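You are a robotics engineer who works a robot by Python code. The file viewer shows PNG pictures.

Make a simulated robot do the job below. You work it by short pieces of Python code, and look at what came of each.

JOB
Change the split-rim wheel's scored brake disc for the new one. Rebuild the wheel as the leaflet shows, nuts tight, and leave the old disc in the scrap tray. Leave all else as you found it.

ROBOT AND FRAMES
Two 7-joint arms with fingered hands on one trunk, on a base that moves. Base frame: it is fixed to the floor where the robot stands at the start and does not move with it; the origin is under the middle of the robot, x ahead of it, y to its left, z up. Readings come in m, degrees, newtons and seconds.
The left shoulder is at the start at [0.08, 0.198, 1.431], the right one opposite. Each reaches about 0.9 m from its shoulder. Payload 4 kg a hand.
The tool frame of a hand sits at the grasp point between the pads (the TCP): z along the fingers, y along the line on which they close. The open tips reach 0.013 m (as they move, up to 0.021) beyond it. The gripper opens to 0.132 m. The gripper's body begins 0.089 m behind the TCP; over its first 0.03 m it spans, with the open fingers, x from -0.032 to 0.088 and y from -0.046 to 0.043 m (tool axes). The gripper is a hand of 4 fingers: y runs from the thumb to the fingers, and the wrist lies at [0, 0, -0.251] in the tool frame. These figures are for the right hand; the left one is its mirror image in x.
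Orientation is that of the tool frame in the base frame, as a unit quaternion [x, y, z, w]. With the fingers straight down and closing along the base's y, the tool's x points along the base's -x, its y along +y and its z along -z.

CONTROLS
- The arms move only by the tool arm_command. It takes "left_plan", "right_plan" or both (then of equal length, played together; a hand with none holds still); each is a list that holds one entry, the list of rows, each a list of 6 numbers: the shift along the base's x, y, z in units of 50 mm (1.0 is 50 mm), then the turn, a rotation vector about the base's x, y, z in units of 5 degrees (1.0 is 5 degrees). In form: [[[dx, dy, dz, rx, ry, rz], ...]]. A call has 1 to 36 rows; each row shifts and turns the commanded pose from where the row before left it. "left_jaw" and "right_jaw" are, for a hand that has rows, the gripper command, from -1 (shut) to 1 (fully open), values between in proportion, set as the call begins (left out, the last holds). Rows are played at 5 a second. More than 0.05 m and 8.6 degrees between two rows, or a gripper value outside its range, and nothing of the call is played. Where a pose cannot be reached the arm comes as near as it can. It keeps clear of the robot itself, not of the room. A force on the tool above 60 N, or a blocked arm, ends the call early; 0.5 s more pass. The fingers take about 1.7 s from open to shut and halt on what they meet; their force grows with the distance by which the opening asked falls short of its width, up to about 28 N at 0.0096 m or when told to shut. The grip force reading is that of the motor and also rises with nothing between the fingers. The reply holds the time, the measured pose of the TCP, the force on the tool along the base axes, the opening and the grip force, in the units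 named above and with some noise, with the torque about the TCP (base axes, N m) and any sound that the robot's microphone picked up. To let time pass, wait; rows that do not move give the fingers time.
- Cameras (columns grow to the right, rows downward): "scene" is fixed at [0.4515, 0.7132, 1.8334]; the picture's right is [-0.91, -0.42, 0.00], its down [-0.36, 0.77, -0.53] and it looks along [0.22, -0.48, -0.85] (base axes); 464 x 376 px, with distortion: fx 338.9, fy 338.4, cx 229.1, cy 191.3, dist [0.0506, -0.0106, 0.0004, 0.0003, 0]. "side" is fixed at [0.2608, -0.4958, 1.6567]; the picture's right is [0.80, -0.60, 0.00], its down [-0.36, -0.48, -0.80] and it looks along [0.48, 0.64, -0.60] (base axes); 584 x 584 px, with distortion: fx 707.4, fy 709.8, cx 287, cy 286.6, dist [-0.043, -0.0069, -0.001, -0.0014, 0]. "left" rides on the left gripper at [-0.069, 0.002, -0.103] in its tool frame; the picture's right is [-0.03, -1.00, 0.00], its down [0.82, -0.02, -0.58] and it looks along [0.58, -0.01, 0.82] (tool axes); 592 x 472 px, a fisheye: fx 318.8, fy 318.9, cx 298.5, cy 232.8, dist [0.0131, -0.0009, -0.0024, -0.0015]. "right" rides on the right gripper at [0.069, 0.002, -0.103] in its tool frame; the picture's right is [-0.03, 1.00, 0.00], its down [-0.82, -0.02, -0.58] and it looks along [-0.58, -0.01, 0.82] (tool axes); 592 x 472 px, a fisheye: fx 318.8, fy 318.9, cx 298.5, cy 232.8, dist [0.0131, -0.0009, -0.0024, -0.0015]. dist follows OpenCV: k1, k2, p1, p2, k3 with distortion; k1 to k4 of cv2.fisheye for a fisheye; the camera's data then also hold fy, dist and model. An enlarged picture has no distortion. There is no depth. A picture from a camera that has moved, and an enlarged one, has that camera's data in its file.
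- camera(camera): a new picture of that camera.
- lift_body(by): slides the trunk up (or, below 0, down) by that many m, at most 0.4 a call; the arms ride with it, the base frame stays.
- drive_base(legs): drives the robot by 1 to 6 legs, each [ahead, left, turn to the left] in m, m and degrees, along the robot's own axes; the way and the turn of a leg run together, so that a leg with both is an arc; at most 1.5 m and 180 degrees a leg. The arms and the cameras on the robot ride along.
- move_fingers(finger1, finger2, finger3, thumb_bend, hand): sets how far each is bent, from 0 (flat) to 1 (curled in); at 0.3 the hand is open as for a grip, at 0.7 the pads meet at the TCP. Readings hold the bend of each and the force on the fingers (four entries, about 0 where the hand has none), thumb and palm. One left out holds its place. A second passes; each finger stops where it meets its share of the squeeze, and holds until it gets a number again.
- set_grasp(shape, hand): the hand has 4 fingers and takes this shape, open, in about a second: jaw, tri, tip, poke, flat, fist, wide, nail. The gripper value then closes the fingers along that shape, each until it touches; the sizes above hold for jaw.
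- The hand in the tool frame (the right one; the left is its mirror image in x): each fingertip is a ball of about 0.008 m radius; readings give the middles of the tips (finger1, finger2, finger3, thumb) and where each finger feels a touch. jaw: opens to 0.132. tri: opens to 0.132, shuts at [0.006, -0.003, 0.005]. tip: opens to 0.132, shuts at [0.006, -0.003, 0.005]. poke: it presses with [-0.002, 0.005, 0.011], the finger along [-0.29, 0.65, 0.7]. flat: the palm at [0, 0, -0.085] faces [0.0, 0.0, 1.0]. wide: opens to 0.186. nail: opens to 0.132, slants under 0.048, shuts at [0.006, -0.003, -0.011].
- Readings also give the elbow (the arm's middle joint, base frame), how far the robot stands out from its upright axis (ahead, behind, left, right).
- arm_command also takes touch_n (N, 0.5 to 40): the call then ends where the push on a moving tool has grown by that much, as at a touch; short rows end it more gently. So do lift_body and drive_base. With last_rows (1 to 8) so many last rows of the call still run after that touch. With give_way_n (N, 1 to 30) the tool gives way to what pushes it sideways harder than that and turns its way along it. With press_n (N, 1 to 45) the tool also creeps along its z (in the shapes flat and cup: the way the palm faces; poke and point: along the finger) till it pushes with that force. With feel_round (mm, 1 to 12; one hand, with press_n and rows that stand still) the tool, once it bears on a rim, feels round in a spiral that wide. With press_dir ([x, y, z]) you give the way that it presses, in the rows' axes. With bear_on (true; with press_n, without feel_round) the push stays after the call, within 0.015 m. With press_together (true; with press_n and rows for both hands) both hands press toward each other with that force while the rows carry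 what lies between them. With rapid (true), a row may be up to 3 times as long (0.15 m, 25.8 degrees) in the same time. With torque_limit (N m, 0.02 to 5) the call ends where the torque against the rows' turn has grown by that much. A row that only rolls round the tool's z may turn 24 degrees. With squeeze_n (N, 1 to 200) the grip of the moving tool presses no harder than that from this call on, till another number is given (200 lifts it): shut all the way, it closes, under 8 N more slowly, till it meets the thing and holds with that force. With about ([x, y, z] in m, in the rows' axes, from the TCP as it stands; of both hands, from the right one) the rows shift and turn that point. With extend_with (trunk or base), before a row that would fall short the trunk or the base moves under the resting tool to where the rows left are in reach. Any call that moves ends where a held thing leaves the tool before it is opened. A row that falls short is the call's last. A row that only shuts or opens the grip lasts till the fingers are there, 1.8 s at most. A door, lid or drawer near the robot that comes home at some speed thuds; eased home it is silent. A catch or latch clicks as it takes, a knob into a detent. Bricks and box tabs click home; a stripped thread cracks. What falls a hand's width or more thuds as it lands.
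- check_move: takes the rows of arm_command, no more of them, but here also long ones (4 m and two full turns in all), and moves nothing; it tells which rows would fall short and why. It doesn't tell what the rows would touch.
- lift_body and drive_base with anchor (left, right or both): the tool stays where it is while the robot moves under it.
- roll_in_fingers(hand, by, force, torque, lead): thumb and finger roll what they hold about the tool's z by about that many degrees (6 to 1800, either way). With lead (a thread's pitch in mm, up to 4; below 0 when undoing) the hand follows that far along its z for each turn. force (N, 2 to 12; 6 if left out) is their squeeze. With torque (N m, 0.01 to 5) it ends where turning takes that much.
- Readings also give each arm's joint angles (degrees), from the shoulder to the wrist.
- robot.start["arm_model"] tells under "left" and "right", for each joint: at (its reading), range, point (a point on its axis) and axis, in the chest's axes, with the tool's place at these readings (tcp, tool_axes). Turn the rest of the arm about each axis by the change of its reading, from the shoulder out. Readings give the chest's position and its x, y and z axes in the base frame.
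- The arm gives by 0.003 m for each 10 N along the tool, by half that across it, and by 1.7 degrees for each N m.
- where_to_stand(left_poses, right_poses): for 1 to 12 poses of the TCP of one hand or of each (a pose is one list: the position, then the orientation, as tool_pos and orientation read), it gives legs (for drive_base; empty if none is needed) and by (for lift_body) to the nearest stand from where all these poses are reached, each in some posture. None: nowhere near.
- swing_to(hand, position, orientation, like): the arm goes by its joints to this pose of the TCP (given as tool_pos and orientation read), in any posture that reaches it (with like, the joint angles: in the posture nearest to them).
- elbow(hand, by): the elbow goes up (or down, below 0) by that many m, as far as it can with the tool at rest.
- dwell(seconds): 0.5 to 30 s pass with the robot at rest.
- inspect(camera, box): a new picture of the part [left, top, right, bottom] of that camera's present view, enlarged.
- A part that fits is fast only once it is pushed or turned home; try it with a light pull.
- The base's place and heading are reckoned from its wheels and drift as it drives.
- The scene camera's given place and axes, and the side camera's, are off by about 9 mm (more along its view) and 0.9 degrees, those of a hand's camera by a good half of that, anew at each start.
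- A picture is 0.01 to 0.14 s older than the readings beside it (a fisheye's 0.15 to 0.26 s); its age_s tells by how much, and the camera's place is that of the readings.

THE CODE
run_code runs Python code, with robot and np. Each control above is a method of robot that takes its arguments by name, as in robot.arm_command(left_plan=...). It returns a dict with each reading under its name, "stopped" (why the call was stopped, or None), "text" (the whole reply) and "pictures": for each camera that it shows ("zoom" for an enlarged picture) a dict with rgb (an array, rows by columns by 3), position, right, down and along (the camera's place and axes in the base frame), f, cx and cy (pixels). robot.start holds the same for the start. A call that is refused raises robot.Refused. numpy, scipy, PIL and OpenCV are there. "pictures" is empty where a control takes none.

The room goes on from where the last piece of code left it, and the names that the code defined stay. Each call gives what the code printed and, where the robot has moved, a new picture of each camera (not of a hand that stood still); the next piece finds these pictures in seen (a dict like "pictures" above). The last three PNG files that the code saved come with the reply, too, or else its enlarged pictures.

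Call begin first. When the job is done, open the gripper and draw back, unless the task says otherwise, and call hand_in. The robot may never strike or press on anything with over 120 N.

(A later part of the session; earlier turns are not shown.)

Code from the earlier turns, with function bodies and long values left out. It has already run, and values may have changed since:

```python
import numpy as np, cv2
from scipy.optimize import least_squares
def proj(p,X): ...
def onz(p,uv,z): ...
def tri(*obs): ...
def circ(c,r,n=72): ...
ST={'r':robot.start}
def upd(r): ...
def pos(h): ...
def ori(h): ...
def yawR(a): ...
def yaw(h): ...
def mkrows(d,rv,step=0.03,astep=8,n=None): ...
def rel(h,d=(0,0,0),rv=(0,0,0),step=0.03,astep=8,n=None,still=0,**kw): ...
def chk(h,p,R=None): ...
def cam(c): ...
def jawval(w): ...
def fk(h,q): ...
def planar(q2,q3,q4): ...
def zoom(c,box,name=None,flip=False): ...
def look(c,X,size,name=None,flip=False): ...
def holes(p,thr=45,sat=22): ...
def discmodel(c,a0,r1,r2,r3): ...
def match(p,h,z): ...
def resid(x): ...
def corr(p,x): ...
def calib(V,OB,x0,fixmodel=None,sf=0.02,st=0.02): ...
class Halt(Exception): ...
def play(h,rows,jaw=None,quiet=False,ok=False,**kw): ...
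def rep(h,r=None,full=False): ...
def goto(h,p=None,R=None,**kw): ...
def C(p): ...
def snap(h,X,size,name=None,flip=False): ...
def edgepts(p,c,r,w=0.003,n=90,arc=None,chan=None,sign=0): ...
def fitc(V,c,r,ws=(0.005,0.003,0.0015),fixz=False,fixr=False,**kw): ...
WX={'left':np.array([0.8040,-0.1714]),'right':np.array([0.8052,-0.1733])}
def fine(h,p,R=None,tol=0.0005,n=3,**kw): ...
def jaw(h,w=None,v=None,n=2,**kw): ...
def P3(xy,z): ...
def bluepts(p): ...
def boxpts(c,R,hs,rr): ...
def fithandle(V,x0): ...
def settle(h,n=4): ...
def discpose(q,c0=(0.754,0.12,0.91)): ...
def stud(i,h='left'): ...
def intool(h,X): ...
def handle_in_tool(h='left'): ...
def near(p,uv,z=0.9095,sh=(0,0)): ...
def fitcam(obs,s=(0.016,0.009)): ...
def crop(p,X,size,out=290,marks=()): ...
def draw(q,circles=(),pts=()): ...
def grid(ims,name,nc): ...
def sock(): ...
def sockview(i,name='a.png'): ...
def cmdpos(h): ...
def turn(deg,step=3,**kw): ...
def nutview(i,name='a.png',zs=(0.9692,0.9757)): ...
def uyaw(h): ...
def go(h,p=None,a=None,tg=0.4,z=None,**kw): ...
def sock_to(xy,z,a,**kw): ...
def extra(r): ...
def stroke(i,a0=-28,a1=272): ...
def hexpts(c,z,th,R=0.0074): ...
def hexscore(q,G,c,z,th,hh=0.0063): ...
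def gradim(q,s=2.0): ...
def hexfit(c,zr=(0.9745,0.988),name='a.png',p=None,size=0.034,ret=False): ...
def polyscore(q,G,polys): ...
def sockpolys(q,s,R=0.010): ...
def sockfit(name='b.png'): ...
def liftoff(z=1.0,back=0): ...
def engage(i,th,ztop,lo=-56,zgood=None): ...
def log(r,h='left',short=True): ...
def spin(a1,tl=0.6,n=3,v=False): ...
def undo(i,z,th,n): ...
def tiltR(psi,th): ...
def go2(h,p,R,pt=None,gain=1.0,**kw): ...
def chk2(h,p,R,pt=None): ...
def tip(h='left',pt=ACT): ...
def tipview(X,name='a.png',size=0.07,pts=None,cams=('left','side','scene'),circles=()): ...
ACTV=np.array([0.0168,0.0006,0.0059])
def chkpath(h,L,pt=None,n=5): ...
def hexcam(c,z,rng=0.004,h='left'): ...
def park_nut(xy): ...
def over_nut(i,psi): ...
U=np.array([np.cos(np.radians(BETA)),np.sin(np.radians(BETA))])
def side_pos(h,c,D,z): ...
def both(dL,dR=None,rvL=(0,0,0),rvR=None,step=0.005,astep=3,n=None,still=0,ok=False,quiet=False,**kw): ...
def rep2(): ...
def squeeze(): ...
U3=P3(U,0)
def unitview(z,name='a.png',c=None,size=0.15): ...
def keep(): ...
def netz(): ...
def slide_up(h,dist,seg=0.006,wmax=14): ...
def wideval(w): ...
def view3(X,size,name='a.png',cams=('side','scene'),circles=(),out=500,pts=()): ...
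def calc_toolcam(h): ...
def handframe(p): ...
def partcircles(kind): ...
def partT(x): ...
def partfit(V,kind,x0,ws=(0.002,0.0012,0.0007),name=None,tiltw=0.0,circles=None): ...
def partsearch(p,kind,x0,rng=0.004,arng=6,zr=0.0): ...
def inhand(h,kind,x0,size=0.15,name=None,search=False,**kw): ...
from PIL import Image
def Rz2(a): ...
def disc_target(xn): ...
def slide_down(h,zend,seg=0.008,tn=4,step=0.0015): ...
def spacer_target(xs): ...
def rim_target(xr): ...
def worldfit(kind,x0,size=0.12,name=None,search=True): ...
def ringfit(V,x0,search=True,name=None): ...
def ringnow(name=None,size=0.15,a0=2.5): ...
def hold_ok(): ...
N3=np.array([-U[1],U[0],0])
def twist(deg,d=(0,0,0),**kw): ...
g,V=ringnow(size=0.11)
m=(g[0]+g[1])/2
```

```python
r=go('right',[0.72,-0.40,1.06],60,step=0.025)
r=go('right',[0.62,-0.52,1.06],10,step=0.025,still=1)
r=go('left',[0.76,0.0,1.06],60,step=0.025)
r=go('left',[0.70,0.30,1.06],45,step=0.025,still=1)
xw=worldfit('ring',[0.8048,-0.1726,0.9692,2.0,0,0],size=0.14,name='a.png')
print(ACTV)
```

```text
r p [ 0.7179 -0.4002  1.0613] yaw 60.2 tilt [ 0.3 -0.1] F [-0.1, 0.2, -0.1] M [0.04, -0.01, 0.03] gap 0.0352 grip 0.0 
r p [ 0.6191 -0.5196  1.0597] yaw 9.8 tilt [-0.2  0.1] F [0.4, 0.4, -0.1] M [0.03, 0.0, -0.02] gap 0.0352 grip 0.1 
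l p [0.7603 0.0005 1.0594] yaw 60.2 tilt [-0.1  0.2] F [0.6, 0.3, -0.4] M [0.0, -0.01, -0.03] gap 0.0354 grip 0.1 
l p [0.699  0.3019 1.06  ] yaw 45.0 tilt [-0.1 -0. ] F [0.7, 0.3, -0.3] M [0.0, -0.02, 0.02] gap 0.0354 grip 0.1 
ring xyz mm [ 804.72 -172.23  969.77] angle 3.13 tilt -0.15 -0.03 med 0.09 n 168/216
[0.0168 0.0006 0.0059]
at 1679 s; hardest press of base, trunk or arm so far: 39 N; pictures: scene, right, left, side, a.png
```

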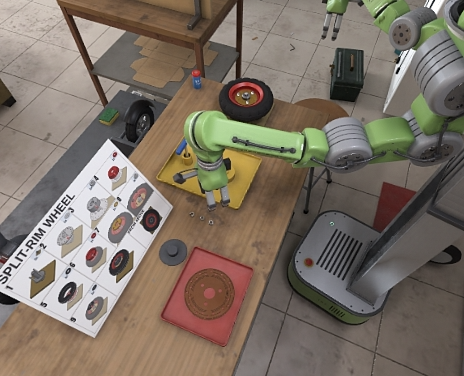

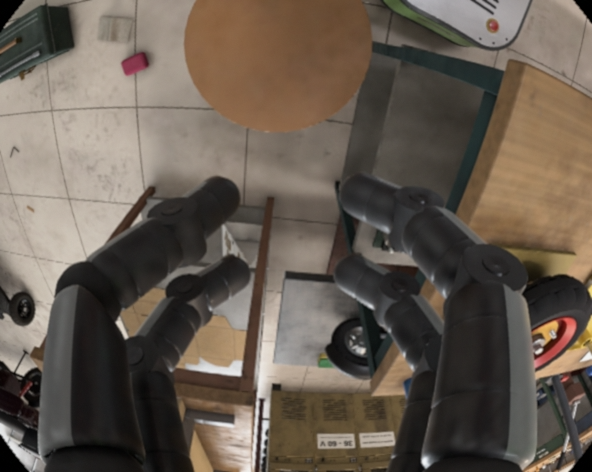

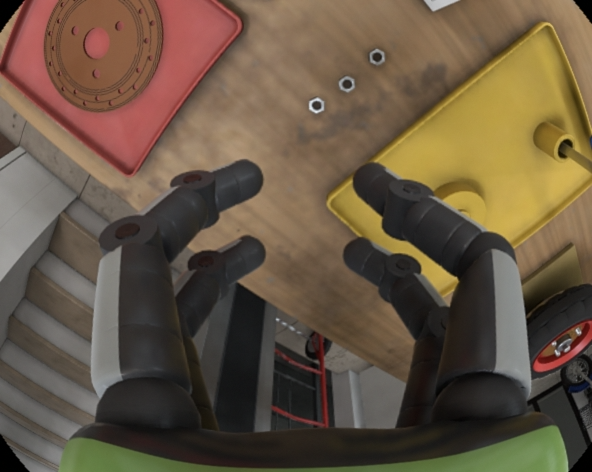

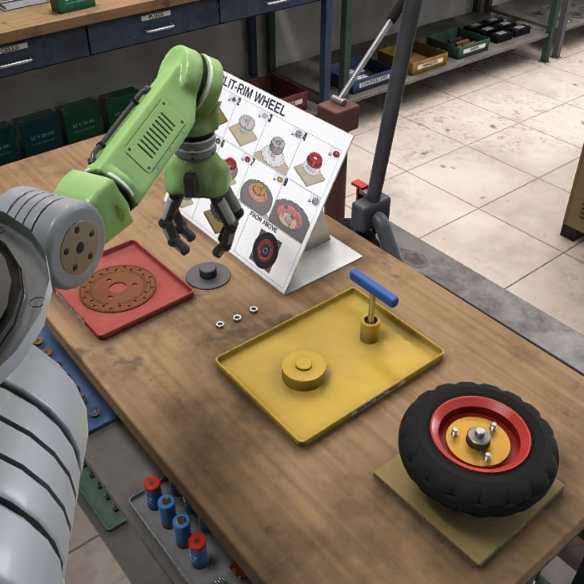

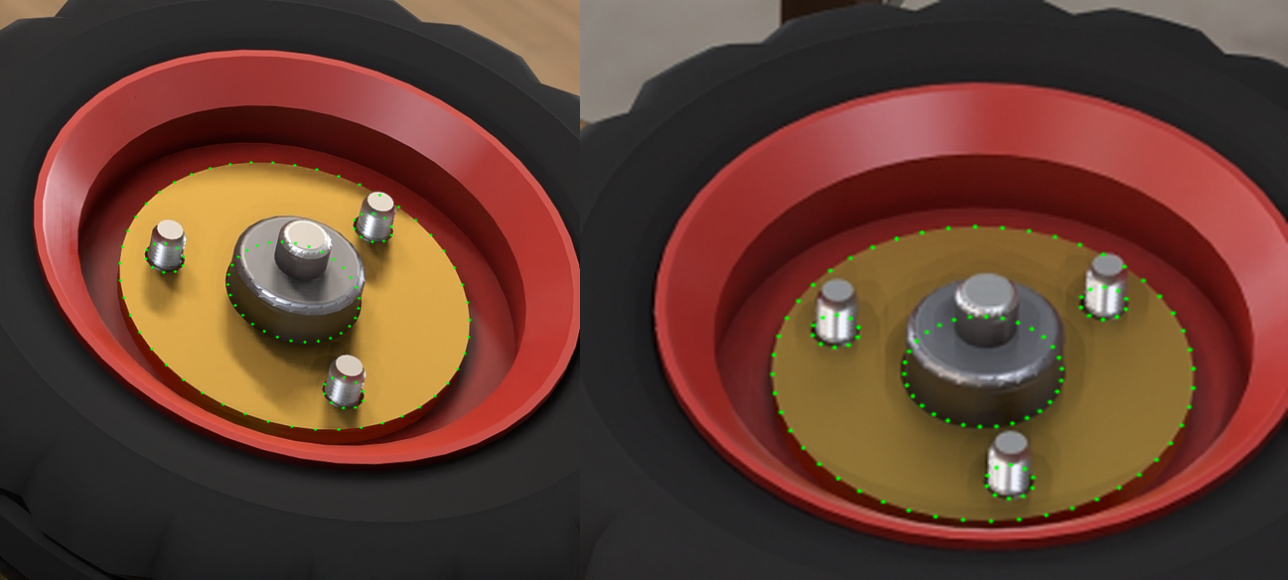

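```python
h='left'
NUT=[np.array([0.784,0.300]),np.array([0.750,0.300]),np.array([0.715,0.301])]
r=go2(h,P3(NUT[1],0.98),tiltR(55,35),ACTV,step=0.02,astep=6,jaw=jawval(0.021))
r=go2(h,P3(NUT[1],0.93),tiltR(55,35),ACTV,step=0.015,still=3)
ims=[];TH=[]
for k in range(3):
    c,th=hexcam(NUT[k],0.887); NUT[k]=c; TH.append(th); ims.append(ST['im'])
for k in range(3):
    X=P3(NUT[k],0.884); ims.append(crop(snap('side',X,0.11),X,0.03,400)['rgb'])
grid(ims,'a.png',3)
```

```text
l p [0.7549 0.3082 0.9935] yaw 54.8 tilt [18.9 27. ] F [0.3, -0.4, -0.7] M [0.03, -0.02, 0.01] gap 0.0213 grip 0.0 
l p [0.7563 0.3092 0.9456] yaw 54.8 tilt [18.9 27. ] F [0.2, 0.2, -0.2] M [-0.01, -0.03, 0.02] gap 0.0213 grip 0.1 
hex at [0.7835 0.2997] angle 54 score 13.7  nut - tips mm [33.7 -1.4] tip z 0.9311
hex at [0.7476 0.2986] angle 54 score 14.0  nut - tips mm [-2.2 -2.5] tip z 0.9311
hex at [0.715  0.3019] angle 42 score 8.5  nut - tips mm [-34.8   0.8] tip z 0.9311
at 1683 s; hardest press of base, trunk or arm so far: 39 N; pictures: scene, left, side, a.png
```

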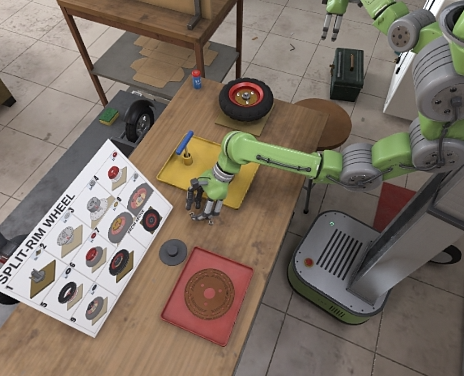

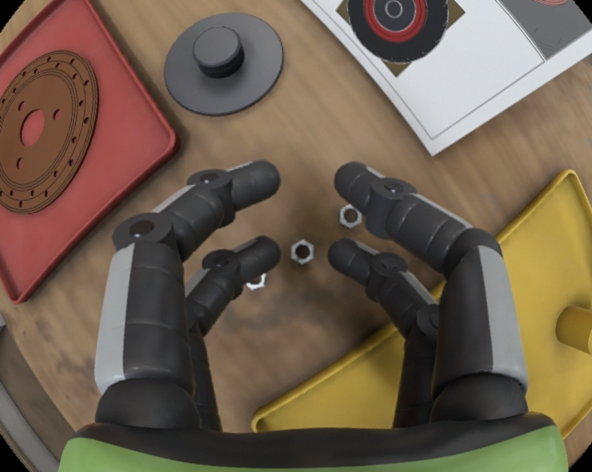

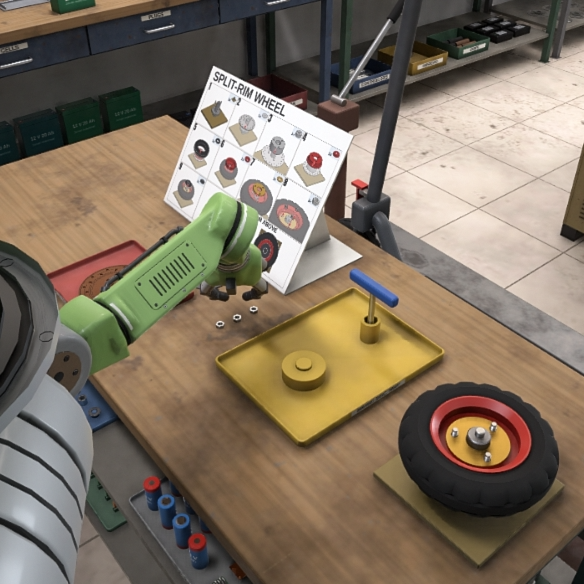

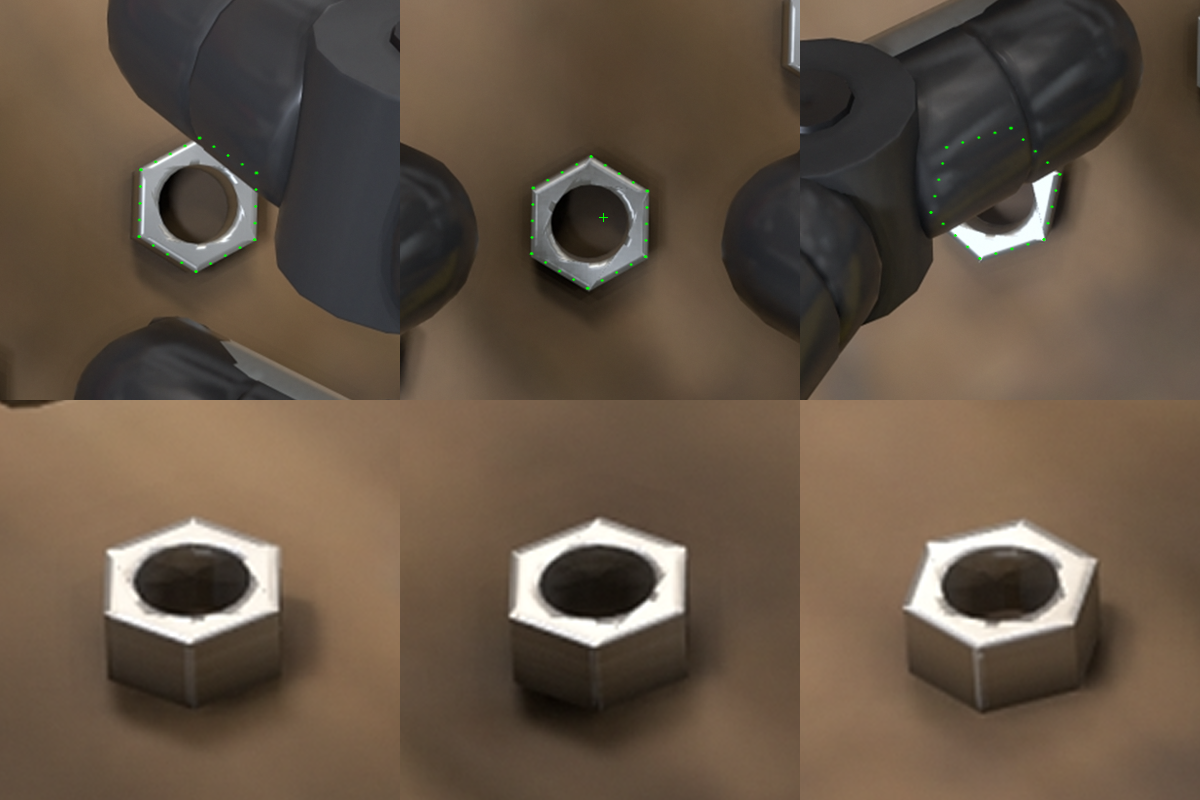

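```python
def pick_nut(k,pre=0.004):
    h='left'; th=TH[k]; psi=th if th>30 else th+60
    R=tiltR(psi,35)
    go2(h,P3(NUT[k],0.93),R,ACTV,step=0.015,astep=6,jaw=jawval(0.021),quiet=True)
    go2(h,P3(NUT[k],0.905),R,ACTV,step=0.008,still=4,quiet=True)
    c,th=hexcam(NUT[k],0.887); e=(c-tip(h,ACTV)[:2])*0.8; da=((th-yaw(h)+30)%60-30)
    if abs(da)>2.5:
        go2(h,P3(c,0.905),tiltR(psi+da,35),ACTV,still=3,quiet=True)
        c,th=hexcam(c,0.887); e=(c-tip(h,ACTV)[:2])*0.8
    rel(h,(e[0],e[1],-0.007),step=0.002,still=3,quiet=True)
    c,th=hexcam(c,0.887); e=(c-tip(h,ACTV)[:2])*0.7
    rel(h,(e[0],e[1],-0.003),step=0.002,still=1,quiet=True)
    r=rel(h,(0,0,-0.010),step=0.001,touch_n=2); print(tip(h,ACTV))
    r=rel(h,(0,0,-pre),step=0.001,still=2); print(tip(h,ACTV))
    c,th=hexcam(c,0.887); NUT[k]=c; Image.fromarray(ST['im']).save('b.png')
    tipview(P3(c,0.887),'a.png',size=0.06,pts=[])
pick_nut(0)
```

```text
hex at [0.7844 0.3001] angle 54 score 13.1  nut - tips mm [1.1 0.3] tip z 0.9048
hex at [0.7846 0.2994] angle 54 score 13.9  nut - tips mm [1.3 0.7] tip z 0.8982
l p [0.7917 0.3076 0.9054] yaw 54.3 tilt [19.4 27. ] F [-1.0, -0.2, 0.6] M [-0.06, -0.01, -0.01] gap 0.0207 grip 0.0 STOP
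[0.7852 0.2996 0.8909]
l p [0.7912 0.308  0.9049] yaw 54.5 tilt [19.4 27. ] F [-0.3, -0.1, 6.7] M [-0.14, 0.08, -0.01] gap 0.0211 grip 0.0 
[0.7848 0.3    0.8903]
hex at [0.785  0.2987] angle 54 score 13.5  nut - tips mm [ 0.2 -1.3] tip z 0.8903
at 1692 s; hardest press of base, trunk or arm so far: 39 N; pictures: scene, left, side, b.png, a.png
```

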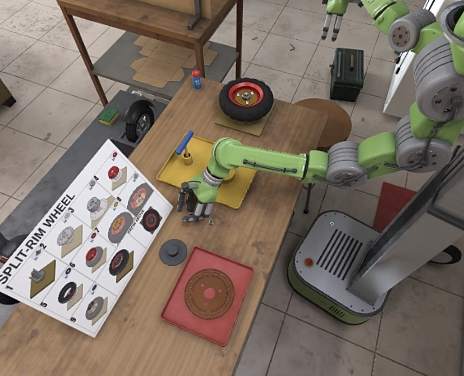

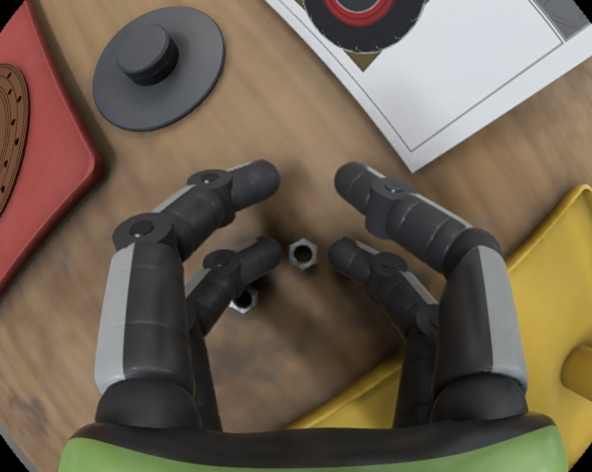

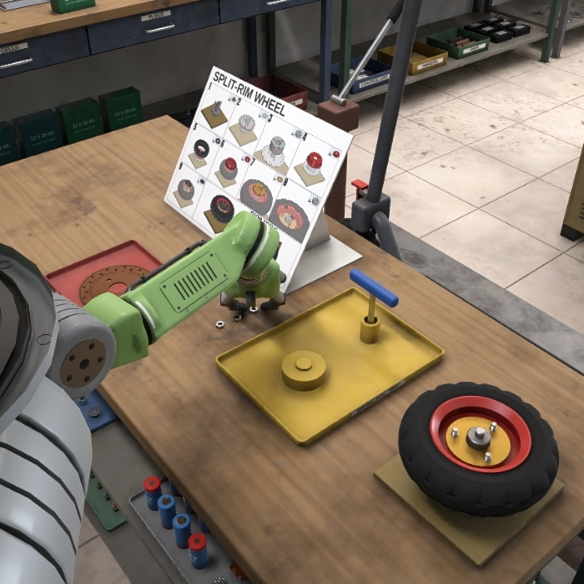

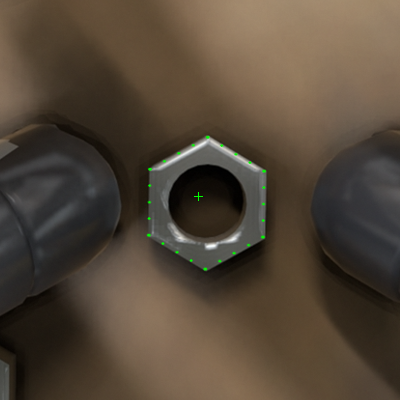

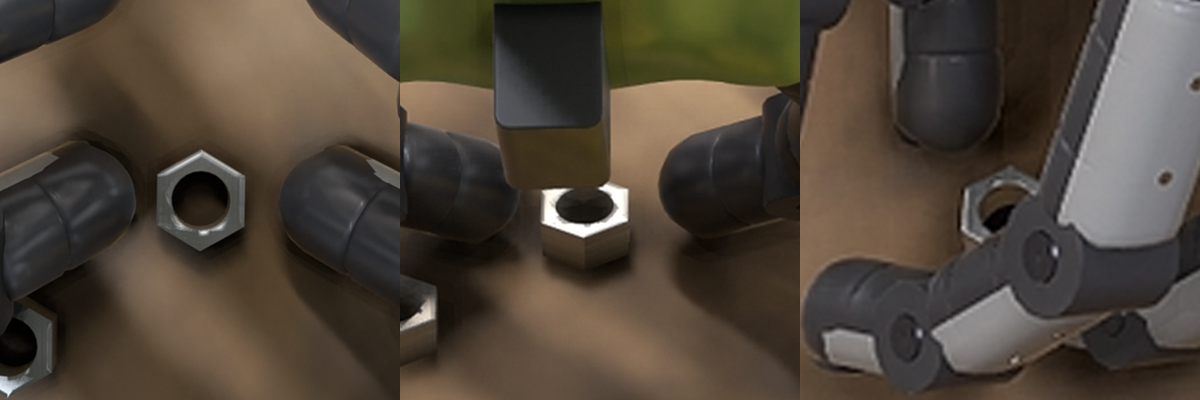

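```python
rep(h,None,True)
r=jaw(h,v=-1,n=6,squeeze_n=5); rep(h,r,True)
r=rel(h,(0,0,0.008),step=0.001,still=1); r=rel(h,(0,0,0.014),step=0.002,still=2); rep(h,r,True); print(r.get('left_touch'))
tipview(tip(h,ACTV)-np.array([0,0,0.006]),'a.png',size=0.05,pts=[tip(h,ACTV)])
```

```text
l p [0.7912 0.308  0.9049] yaw 54.5 tilt [19.4 27. ] F [-0.3, -0.1, 6.7] M [-0.14, 0.08, -0.01] gap 0.0211 grip 0.0 
  ff [0.0, 3.5, 3.7, 0.1, 0.0, 0.0] bend [0.64, 0.64, 0.64, 0.64] tips [[-0.0181, 0.0183, 0.0047], [0.0182, 0.0184, 0.005], [0.0181, -0.0182, 0.0045], [-0.0192, -0.018, 0.0048]] q [22.8, -8.9, 42.9, 58.1, 133.3, 77.9, -65.7]
l p [0.7925 0.308  0.9054] yaw 54.4 tilt [19.5 27. ] F [1.5, -0.1, 6.3] M [-0.1, 0.04, 0.02] gap 0.0021 grip 4.9 
l p [0.7925 0.308  0.9054] yaw 54.4 tilt [19.5 27. ] F [1.5, -0.1, 6.3] M [-0.1, 0.04, 0.02] gap 0.0021 grip 4.9 
  ff [0.0, 6.0, 6.7, 0.0, 0.0, 0.0] bend [0.71, 0.69, 0.68, 0.71] tips [[-0.0182, 0.006, 0.0038], [0.018, 0.01, 0.0047], [0.0183, -0.0109, 0.0055], [-0.0197, -0.006, 0.004]] q [22.8, -8.9, 42.9, 58.1, 133.3, 77.8, -65.7]
l p [0.7906 0.3082 0.9096] yaw 54.2 tilt [19.5 26.9] F [0.6, 0.7, 0.0] M [0.02, -0.01, -0.01] gap 0.0012 grip 5.0 
l p [0.7915 0.3083 0.922 ] yaw 54.2 tilt [19.5 26.9] F [0.5, 0.0, -0.1] M [-0.02, 0.0, -0.02] gap 0.0012 grip 4.4 
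l p [0.7915 0.3083 0.922 ] yaw 54.2 tilt [19.5 26.9] F [0.5, 0.0, -0.1] M [-0.02, 0.0, -0.02] gap 0.0012 grip 4.4 
  ff [0.0, 3.0, 3.2, 0.0, 0.0, 0.0] bend [0.71, 0.7, 0.7, 0.71] tips [[-0.0182, 0.006, 0.0038], [0.018, 0.0088, 0.0034], [0.0183, -0.0075, 0.0041], [-0.0197, -0.006, 0.004]] q [22.8, -10.4, 45.6, 59.9, 132.6, 81.4, -68.3]
[None, [0.0211, 0.0055, 0.0135], [0.021, -0.0069, 0.0119], None]
at 1697 s; hardest press of base, trunk or arm so far: 39 N; pictures: scene, left, side, a.png
```

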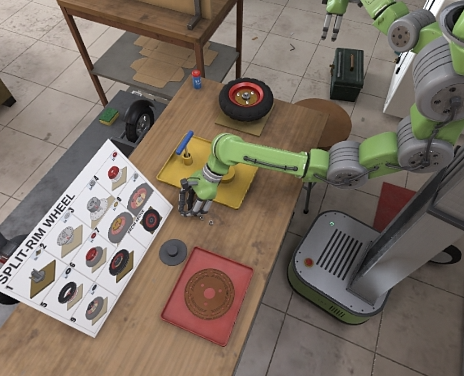

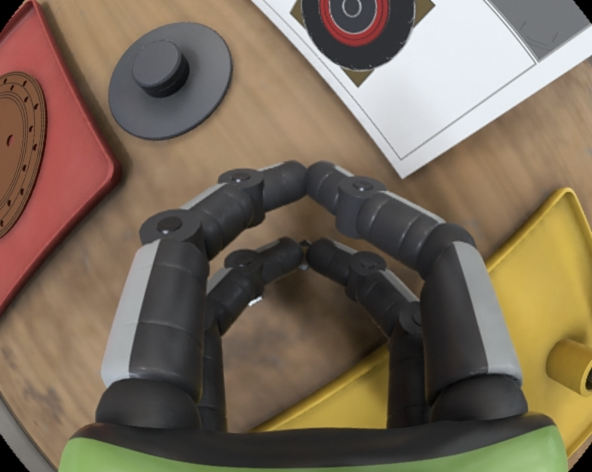

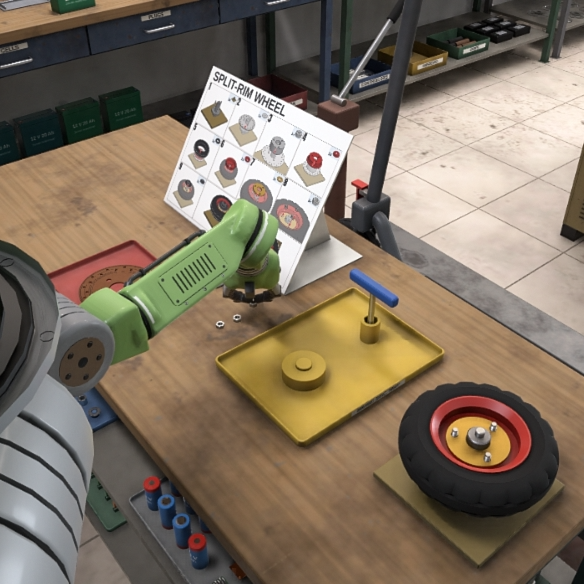

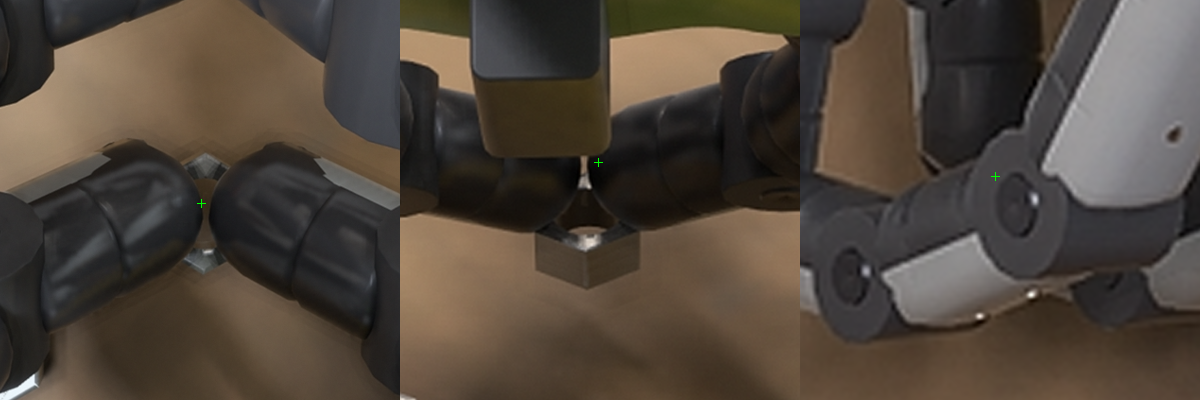

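```python
def held():
    f=ST['r']['left_finger forces']; 
    if min(f[1],f[2])<1.5: raise Halt('nut lost %s'%f)
    return f
def carry_nut(i,psi):
    h='left'
    go2(h,P3(tip(h,ACTV),0.93),ori(h),ACTV,step=0.006,quiet=True); held()
    go2(h,P3((0.775,0.22),0.985),tiltR(50,35),ACTV,step=0.008,astep=3,quiet=True); held()
    go2(h,P3((0.785,0.13),1.01),tiltR(45,35),ACTV,step=0.008,astep=3,quiet=True); held()
    go2(h,P3((0.79,-0.08),1.02),tiltR(max(10,min(psi,45)),35),ACTV,step=0.008,astep=3,quiet=True); held()
    go2(h,P3(stud(i),1.02),tiltR(psi,35),ACTV,step=0.008,astep=3,quiet=True); held()
    go2(h,P3(stud(i),1.0),tiltR(psi,35),ACTV,step=0.004,still=3); print(held())
carry_nut(0,4)
tipview(P3(stud(0),0.985),'a.png',size=0.05,pts=[tip(h,ACTV),P3(stud(0),0.979)])
```

```text
l p [ 0.8453 -0.1707  1.0157] yaw 4.0 tilt [33.   2.2] F [-0.5, 0.8, 0.7] M [-0.01, 0.01, 0.0] gap 0.0012 grip 5.1 
[0.0, 3.0, 2.9, 0.0, 0.1, 0.0]
at 1716 s; hardest press of base, trunk or arm so far: 39 N; pictures: scene, left, side, a.png
```

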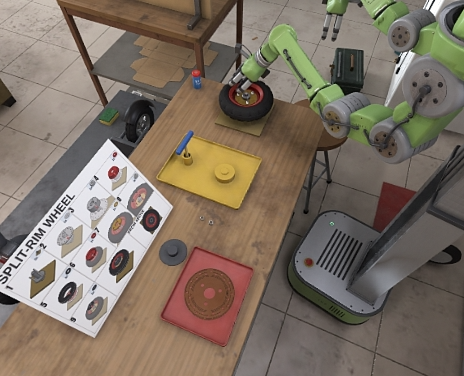

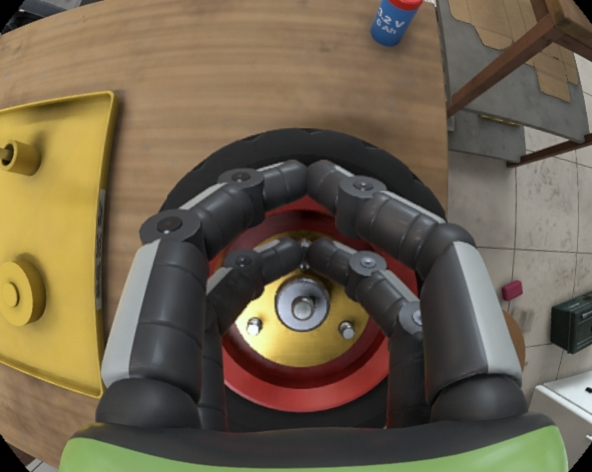

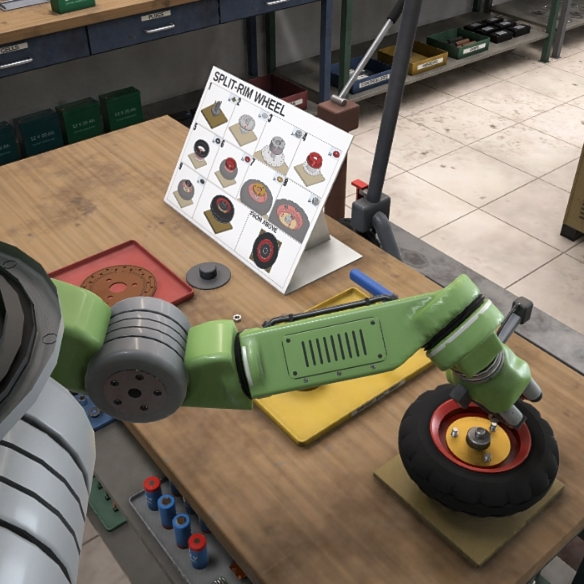

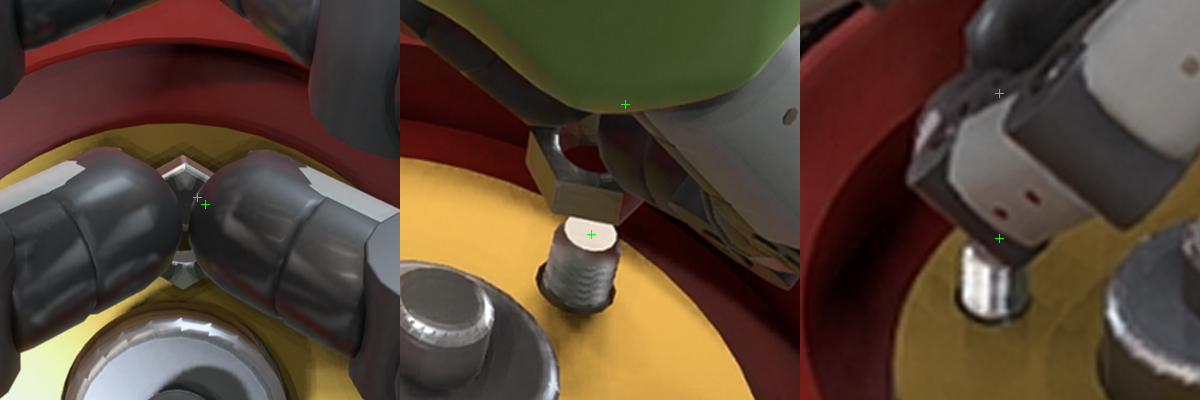

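```python
Xn=tip(h,ACTV)-np.array([0,0,0.009])
pl=snap('left',Xn,0.04); ps=snap('side',Xn,0.11)
ql=crop(pl,Xn,0.03,700); qs=crop(ps,Xn,0.03,700)
grid([draw(ql,[],[tip(h,ACTV)]),draw(qs,[],[P3(stud(0),0.979)])],'a.png',2)
```

```text
at 1716 s; hardest press of base, trunk or arm so far: 39 N; pictures: a.png
```

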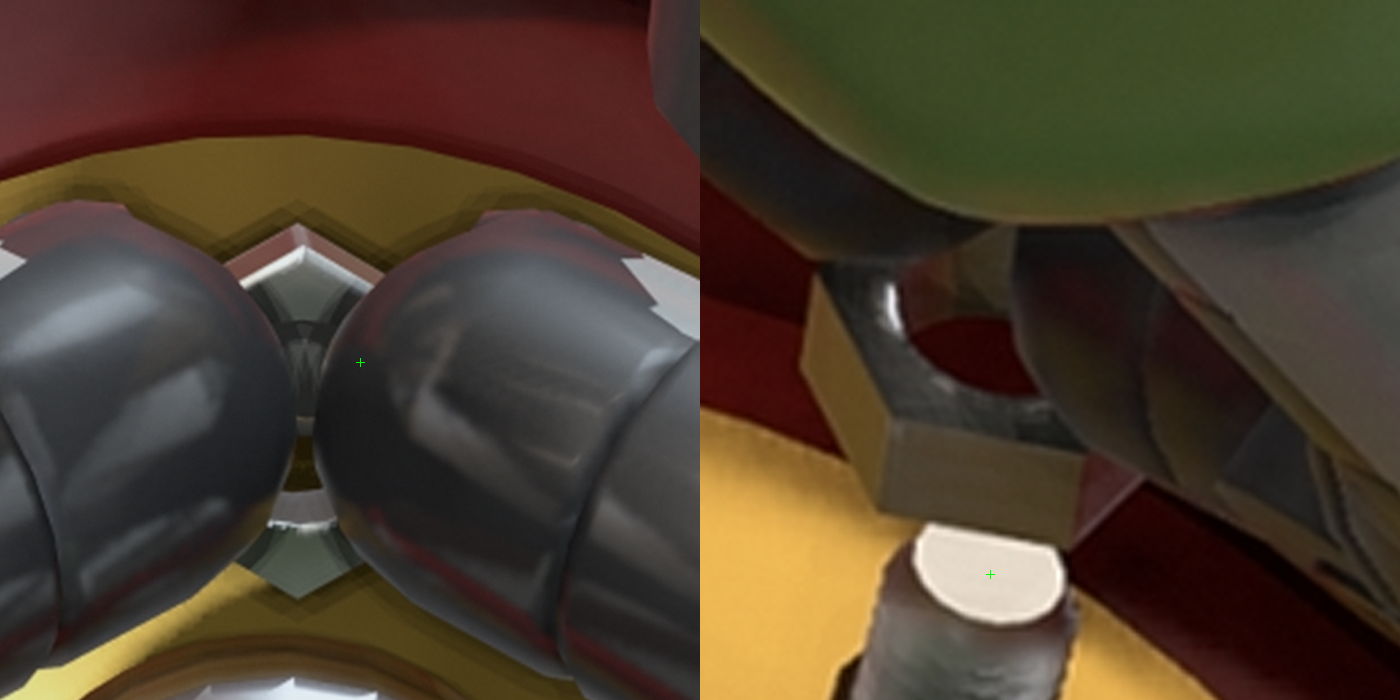

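```python
from scipy.spatial.transform import Rotation as Rot
def nutpts(x,R0=0.0074,hh=0.0063):
    R=Rot.from_rotvec([x[4],x[5],0],degrees=True); a=np.radians(x[3]+60*np.arange(6))
    T=np.stack([R0*np.cos(a),R0*np.sin(a),np.full(6,hh)],1); B=T*[1,1,0]
    return R.apply(T)+x[:3],R.apply(B)+x[:3]
def nutfit(obs,x0,name='a.png'):
    def f(x):
        T,B=nutpts(x); out=[]
        for q,L in obs:
            for (tb,k,uv) in L:
                P=(T if tb=='T' else B)[k]; s=np.linalg.norm(P-q['position'])/q['f']*1000
                out+=list((proj(q,P)[0]-np.array(uv))*s)
        return np.array(out)
    s=least_squares(f,x0,x_scale=[.001]*3+[1,1,1]); x=s.x; T,B=nutpts(x)
    print('nut bottom centre',x[:3].round(4),'ang %.1f tilt %.1f %.1f'%tuple(x[3:]),'rms %.2f mm'%np.sqrt(np.mean(s.fun**2)))
    grid([draw(q,[],list(T)+list(B)) for q,L in obs],name,len(obs)); return x
xN=nutfit([(ql,[('T',0,(302,247)),('B',0,(299,225)),('T',3,(301,600))]),(qs,[('T',2,(118,272)),('T',3,(192,418)),('T',4,(385,455)),('B',2,(102,362)),('B',3,(180,510)),('B',4,(376,542))])],np.r_[Xn,4,0,0])
print(tip(h,ACTV),stud(0))
print('stud top from side', onz(qs,[(290,575)],0.979))
```

```text
nut bottom centre [ 0.8332 -0.1695  0.9897] ang 7.4 tilt 1.2 -10.0 rms 0.37 mm
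[ 0.835  -0.1709  1.0012] [ 0.8347 -0.171 ]
stud top from side [ 0.8346 -0.171   0.979 ]
at 1716 s; hardest press of base, trunk or arm so far: 39 N; pictures: a.png
```

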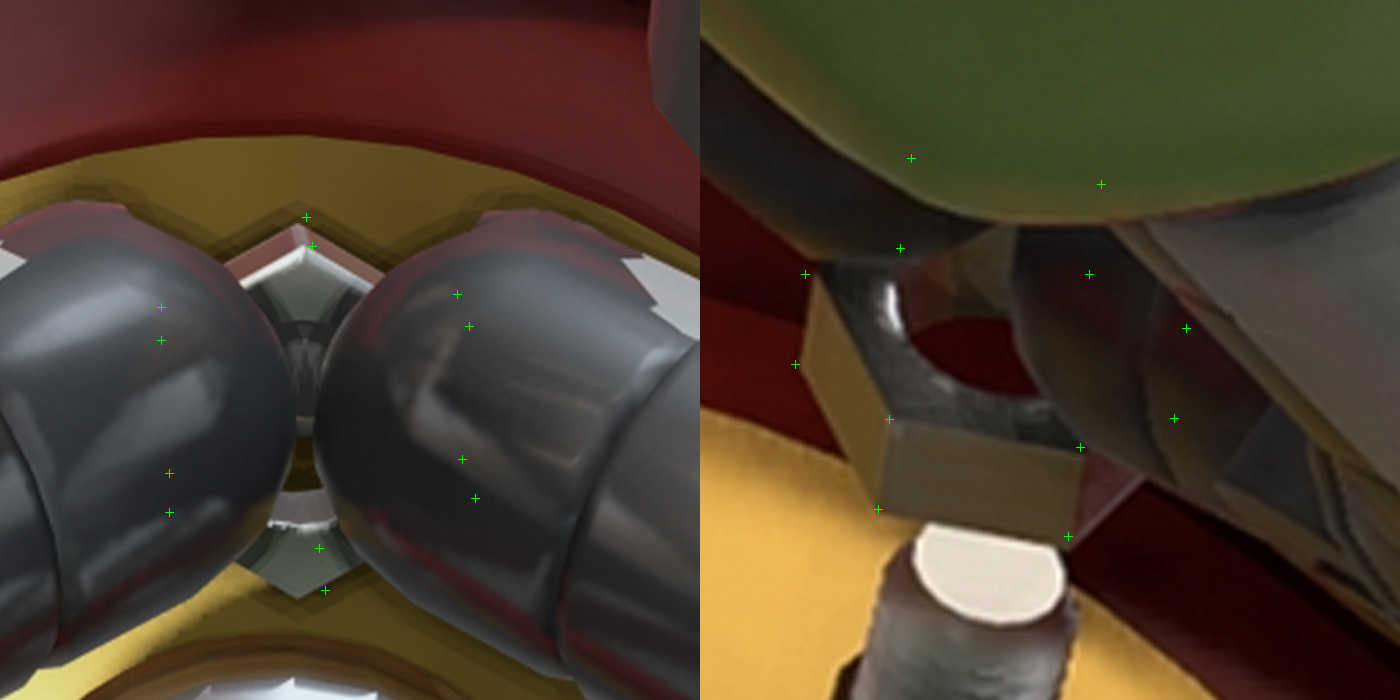

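```python
NP=ori(h).inv().apply(xN[:3]-pos(h)); print(NP)
r=go2(h,P3(stud(0),0.988),tiltR(4,25),NP,step=0.002,astep=2,still=1)
r=go2(h,P3(stud(0),0.9835),tiltR(4,25),NP,step=0.002,astep=2,still=3); print(held(),tip(h,NP))
def hubcirc():
    a=np.radians(120*np.arange(3))
    return [((0.03*np.cos(b),0.03*np.sin(b),0),0.0031) for b in a]+[((0,0,0.010),0.0047),((0,0,-0.0098),0.040)]
def nutviews(i):
    Xn=tip(h,NP)+np.array([0,0,0.003])
    pl=snap('left',(Xn+P3(WX['left'],0.979))/2,0.10); ps=snap('side',Xn,0.11)
    return Xn,pl,ps,crop(pl,Xn,0.03,700),crop(ps,Xn,0.03,700)
Xn,pl,ps,ql,qs=nutviews(0)
xh=partfit([pl],'hub',np.r_[WX['left'],0.979,2.1,0,0],circles=hubcirc(),tiltw=3,name='b.png')
grid([draw(ql,[],[tip(h,NP)]),draw(qs,[],[P3(stud(0),0.979)])],'a.png',2)
```

```text
[0.0248 0.0021 0.0144]
l p [ 0.8518 -0.171   1.0106] yaw 3.5 tilt [23.9  1.4] F [0.2, -0.9, -0.4] M [-0.02, -0.02, 0.02] gap 0.0012 grip 4.9 
l p [ 0.8517 -0.1721  1.0063] yaw 4.3 tilt [23.9  1.9] F [0.3, -0.2, -0.1] M [0.03, -0.03, 0.01] gap 0.0012 grip 5.3 
[0.0, 3.0, 3.1, 0.0, 0.0, 0.1] [ 0.8351 -0.1712  0.9829]
hub xyz mm [ 806.33 -171.36  978.79] angle 2.25 tilt 0.00 -0.01 med 0.07 n 73/88
at 1719 s; hardest press of base, trunk or arm so far: 39 N; pictures: scene, left, side, b.png, a.png
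```

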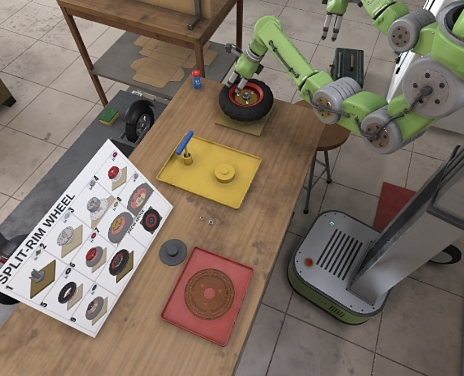

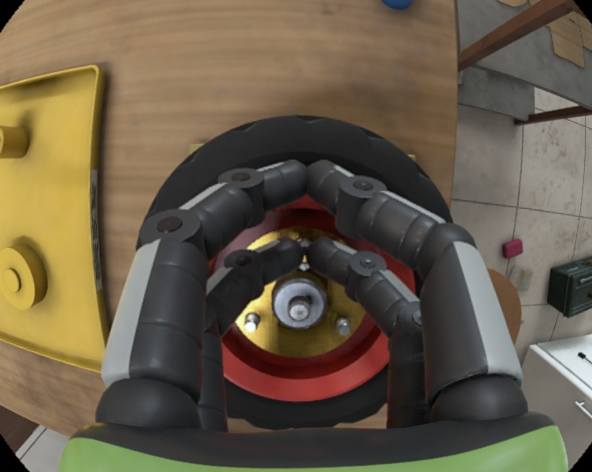

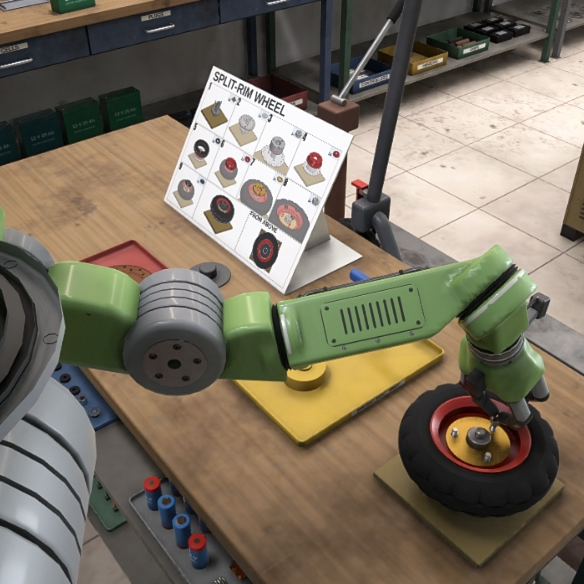

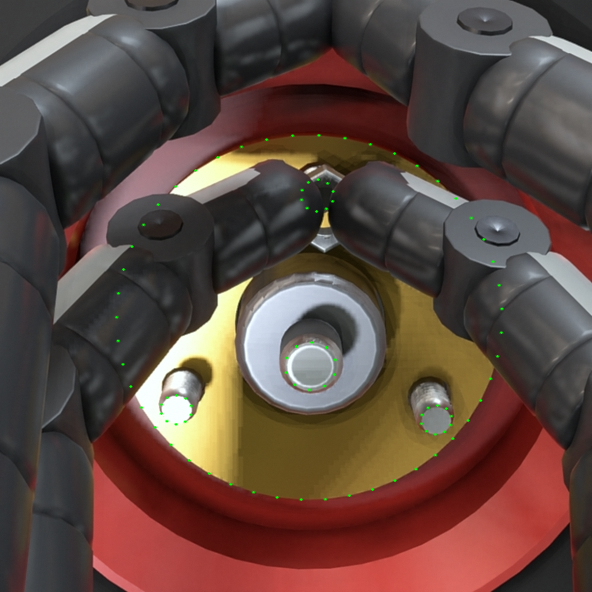

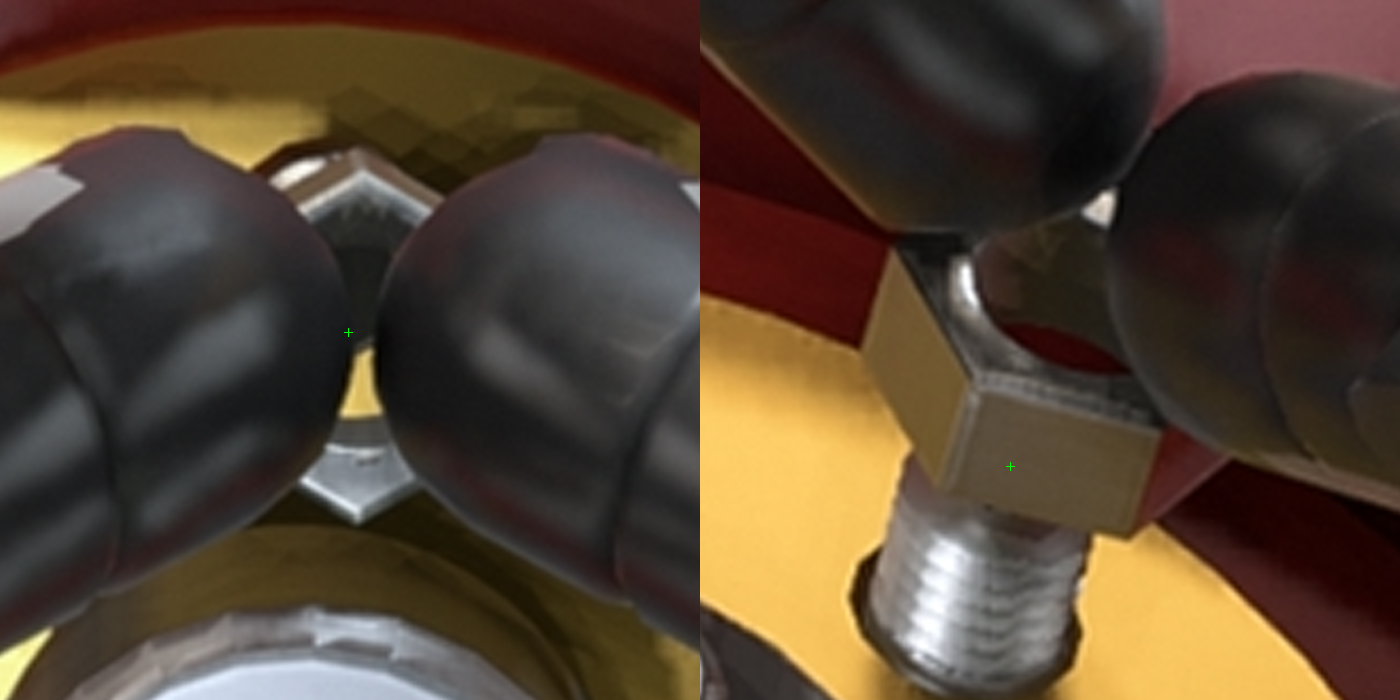

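```python
def reg(q,xh):
    q=dict(q); q['position']=q['position']+(np.r_[WX['left'],0.979]-xh[:3]); return q
xN=nutfit([(reg(ql,xh),[('T',0,(361,172)),('B',0,(358,148)),('T',3,(358,523))]),(qs,[('T',2,(195,238)),('T',3,(277,388)),('T',4,(461,430)),('B',2,(162,350)),('B',3,(243,492)),('B',4,(432,535))])],np.r_[Xn,4,0,0])
print('offset mm',(xN[:2]-stud(0))*1000)
```

```text
nut bottom centre [ 0.8345 -0.1721  0.9843] ang 4.8 tilt 1.0 1.2 rms 0.12 mm
offset mm [-0.1745 -1.0751]
at 1719 s; hardest press of base, trunk or arm so far: 39 N; pictures: a.png
```

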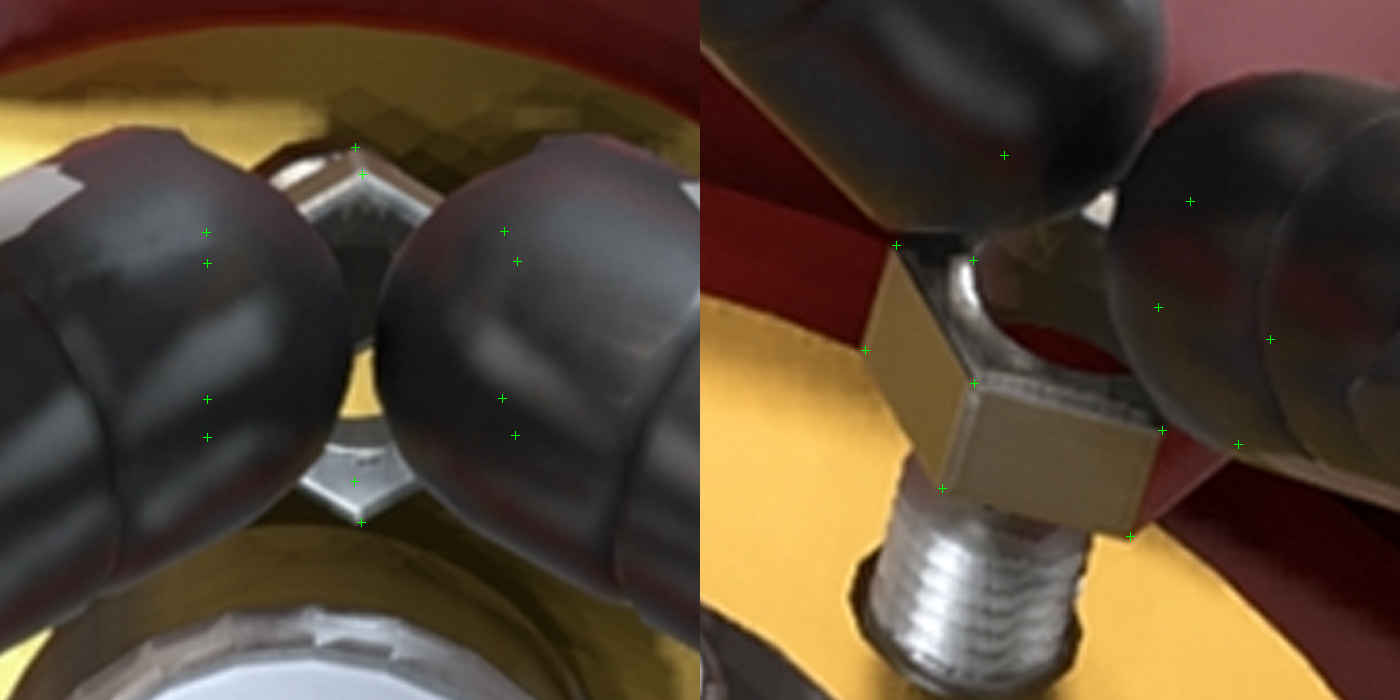

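```python
def camR(p): return np.stack([p['right'],p['down'],p['along']],1)
def rawframe():
    pass
# nut centre in the tool frame, consistent with the hand camera
def set_np(xN,xh,pl):
    global NPC
    Xw=xN[:3]-(np.r_[WX['left'],0.979]-xh[:3])   # in this picture's own world
    R=ori('left'); campos_tool=CAMT
    NPC=R.inv().apply(Xw-pl['position'])
CAMT=None
set_np(xN,xh,pl); print(NPC)
def nutoff(i,name=None):
    Xn=tip('left',NP); pl=snap('left',(Xn+P3(WX['left'],0.979))/2,0.10)
    x0=np.r_[WX['left'],0.979,2.1,0,0]
    xh=partfit([pl],'hub',x0,ws=(0.003,0.002,0.0012,0.0007),circles=hubcirc(),tiltw=3,name=name)
    Xw=pl['position']+ori('left').apply(NPC)+(np.r_[WX['left'],0.979]-xh[:3])
    e=Xw-P3(stud(i),0.979); print('   nut - stud top mm',(e*1000).round(2)); return e
e=nutoff(0)
r=rel(h,(-e[0],-e[1],-0.002),step=0.001,still=3); e=nutoff(0)
r=rel(h,(-e[0]*0.8,-e[1]*0.8,-(e[2]-0.0015)),step=0.001,still=3); e=nutoff(0)
print(held())
Xn,pl,ps,ql,qs=nutviews(0); grid([draw(ql,[],[]),draw(qs,[],[])],'a.png',2)
```

```text
[ 0.0981 -0.0046  0.1217]
hub xyz mm [ 806.32 -171.35  978.73] angle 2.41 tilt -0.00 -0.00 med 0.07 n 75/88
   nut - stud top mm [-0.16 -1.09  5.32]
l p [ 0.8508 -0.1714  1.0051] yaw 4.3 tilt [23.9  1.9] F [-0.4, 0.4, -0.8] M [-0.02, -0.02, -0.03] gap 0.0012 grip 4.8 
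hub xyz mm [ 805.12 -172.    979.98] angle 2.37 tilt -0.01 -0.00 med 0.07 n 73/88
   nut - stud top mm [ 0.85 -0.44  3.16]
l p [ 0.8508 -0.1701  1.0035] yaw 4.3 tilt [23.9  1.9] F [0.0, 0.9, 0.6] M [0.02, 0.0, 0.0] gap 0.0012 grip 5.9 
hub xyz mm [ 804.91 -171.77  980.38] angle 2.03 tilt 0.01 -0.01 med 0.07 n 77/88
   nut - stud top mm [0.16 0.44 1.26]
[0.0, 3.0, 3.0, 0.0, 0.0, 0.0]
at 1721 s; hardest press of base, trunk or arm so far: 39 N; pictures: scene, left, side, a.png
```

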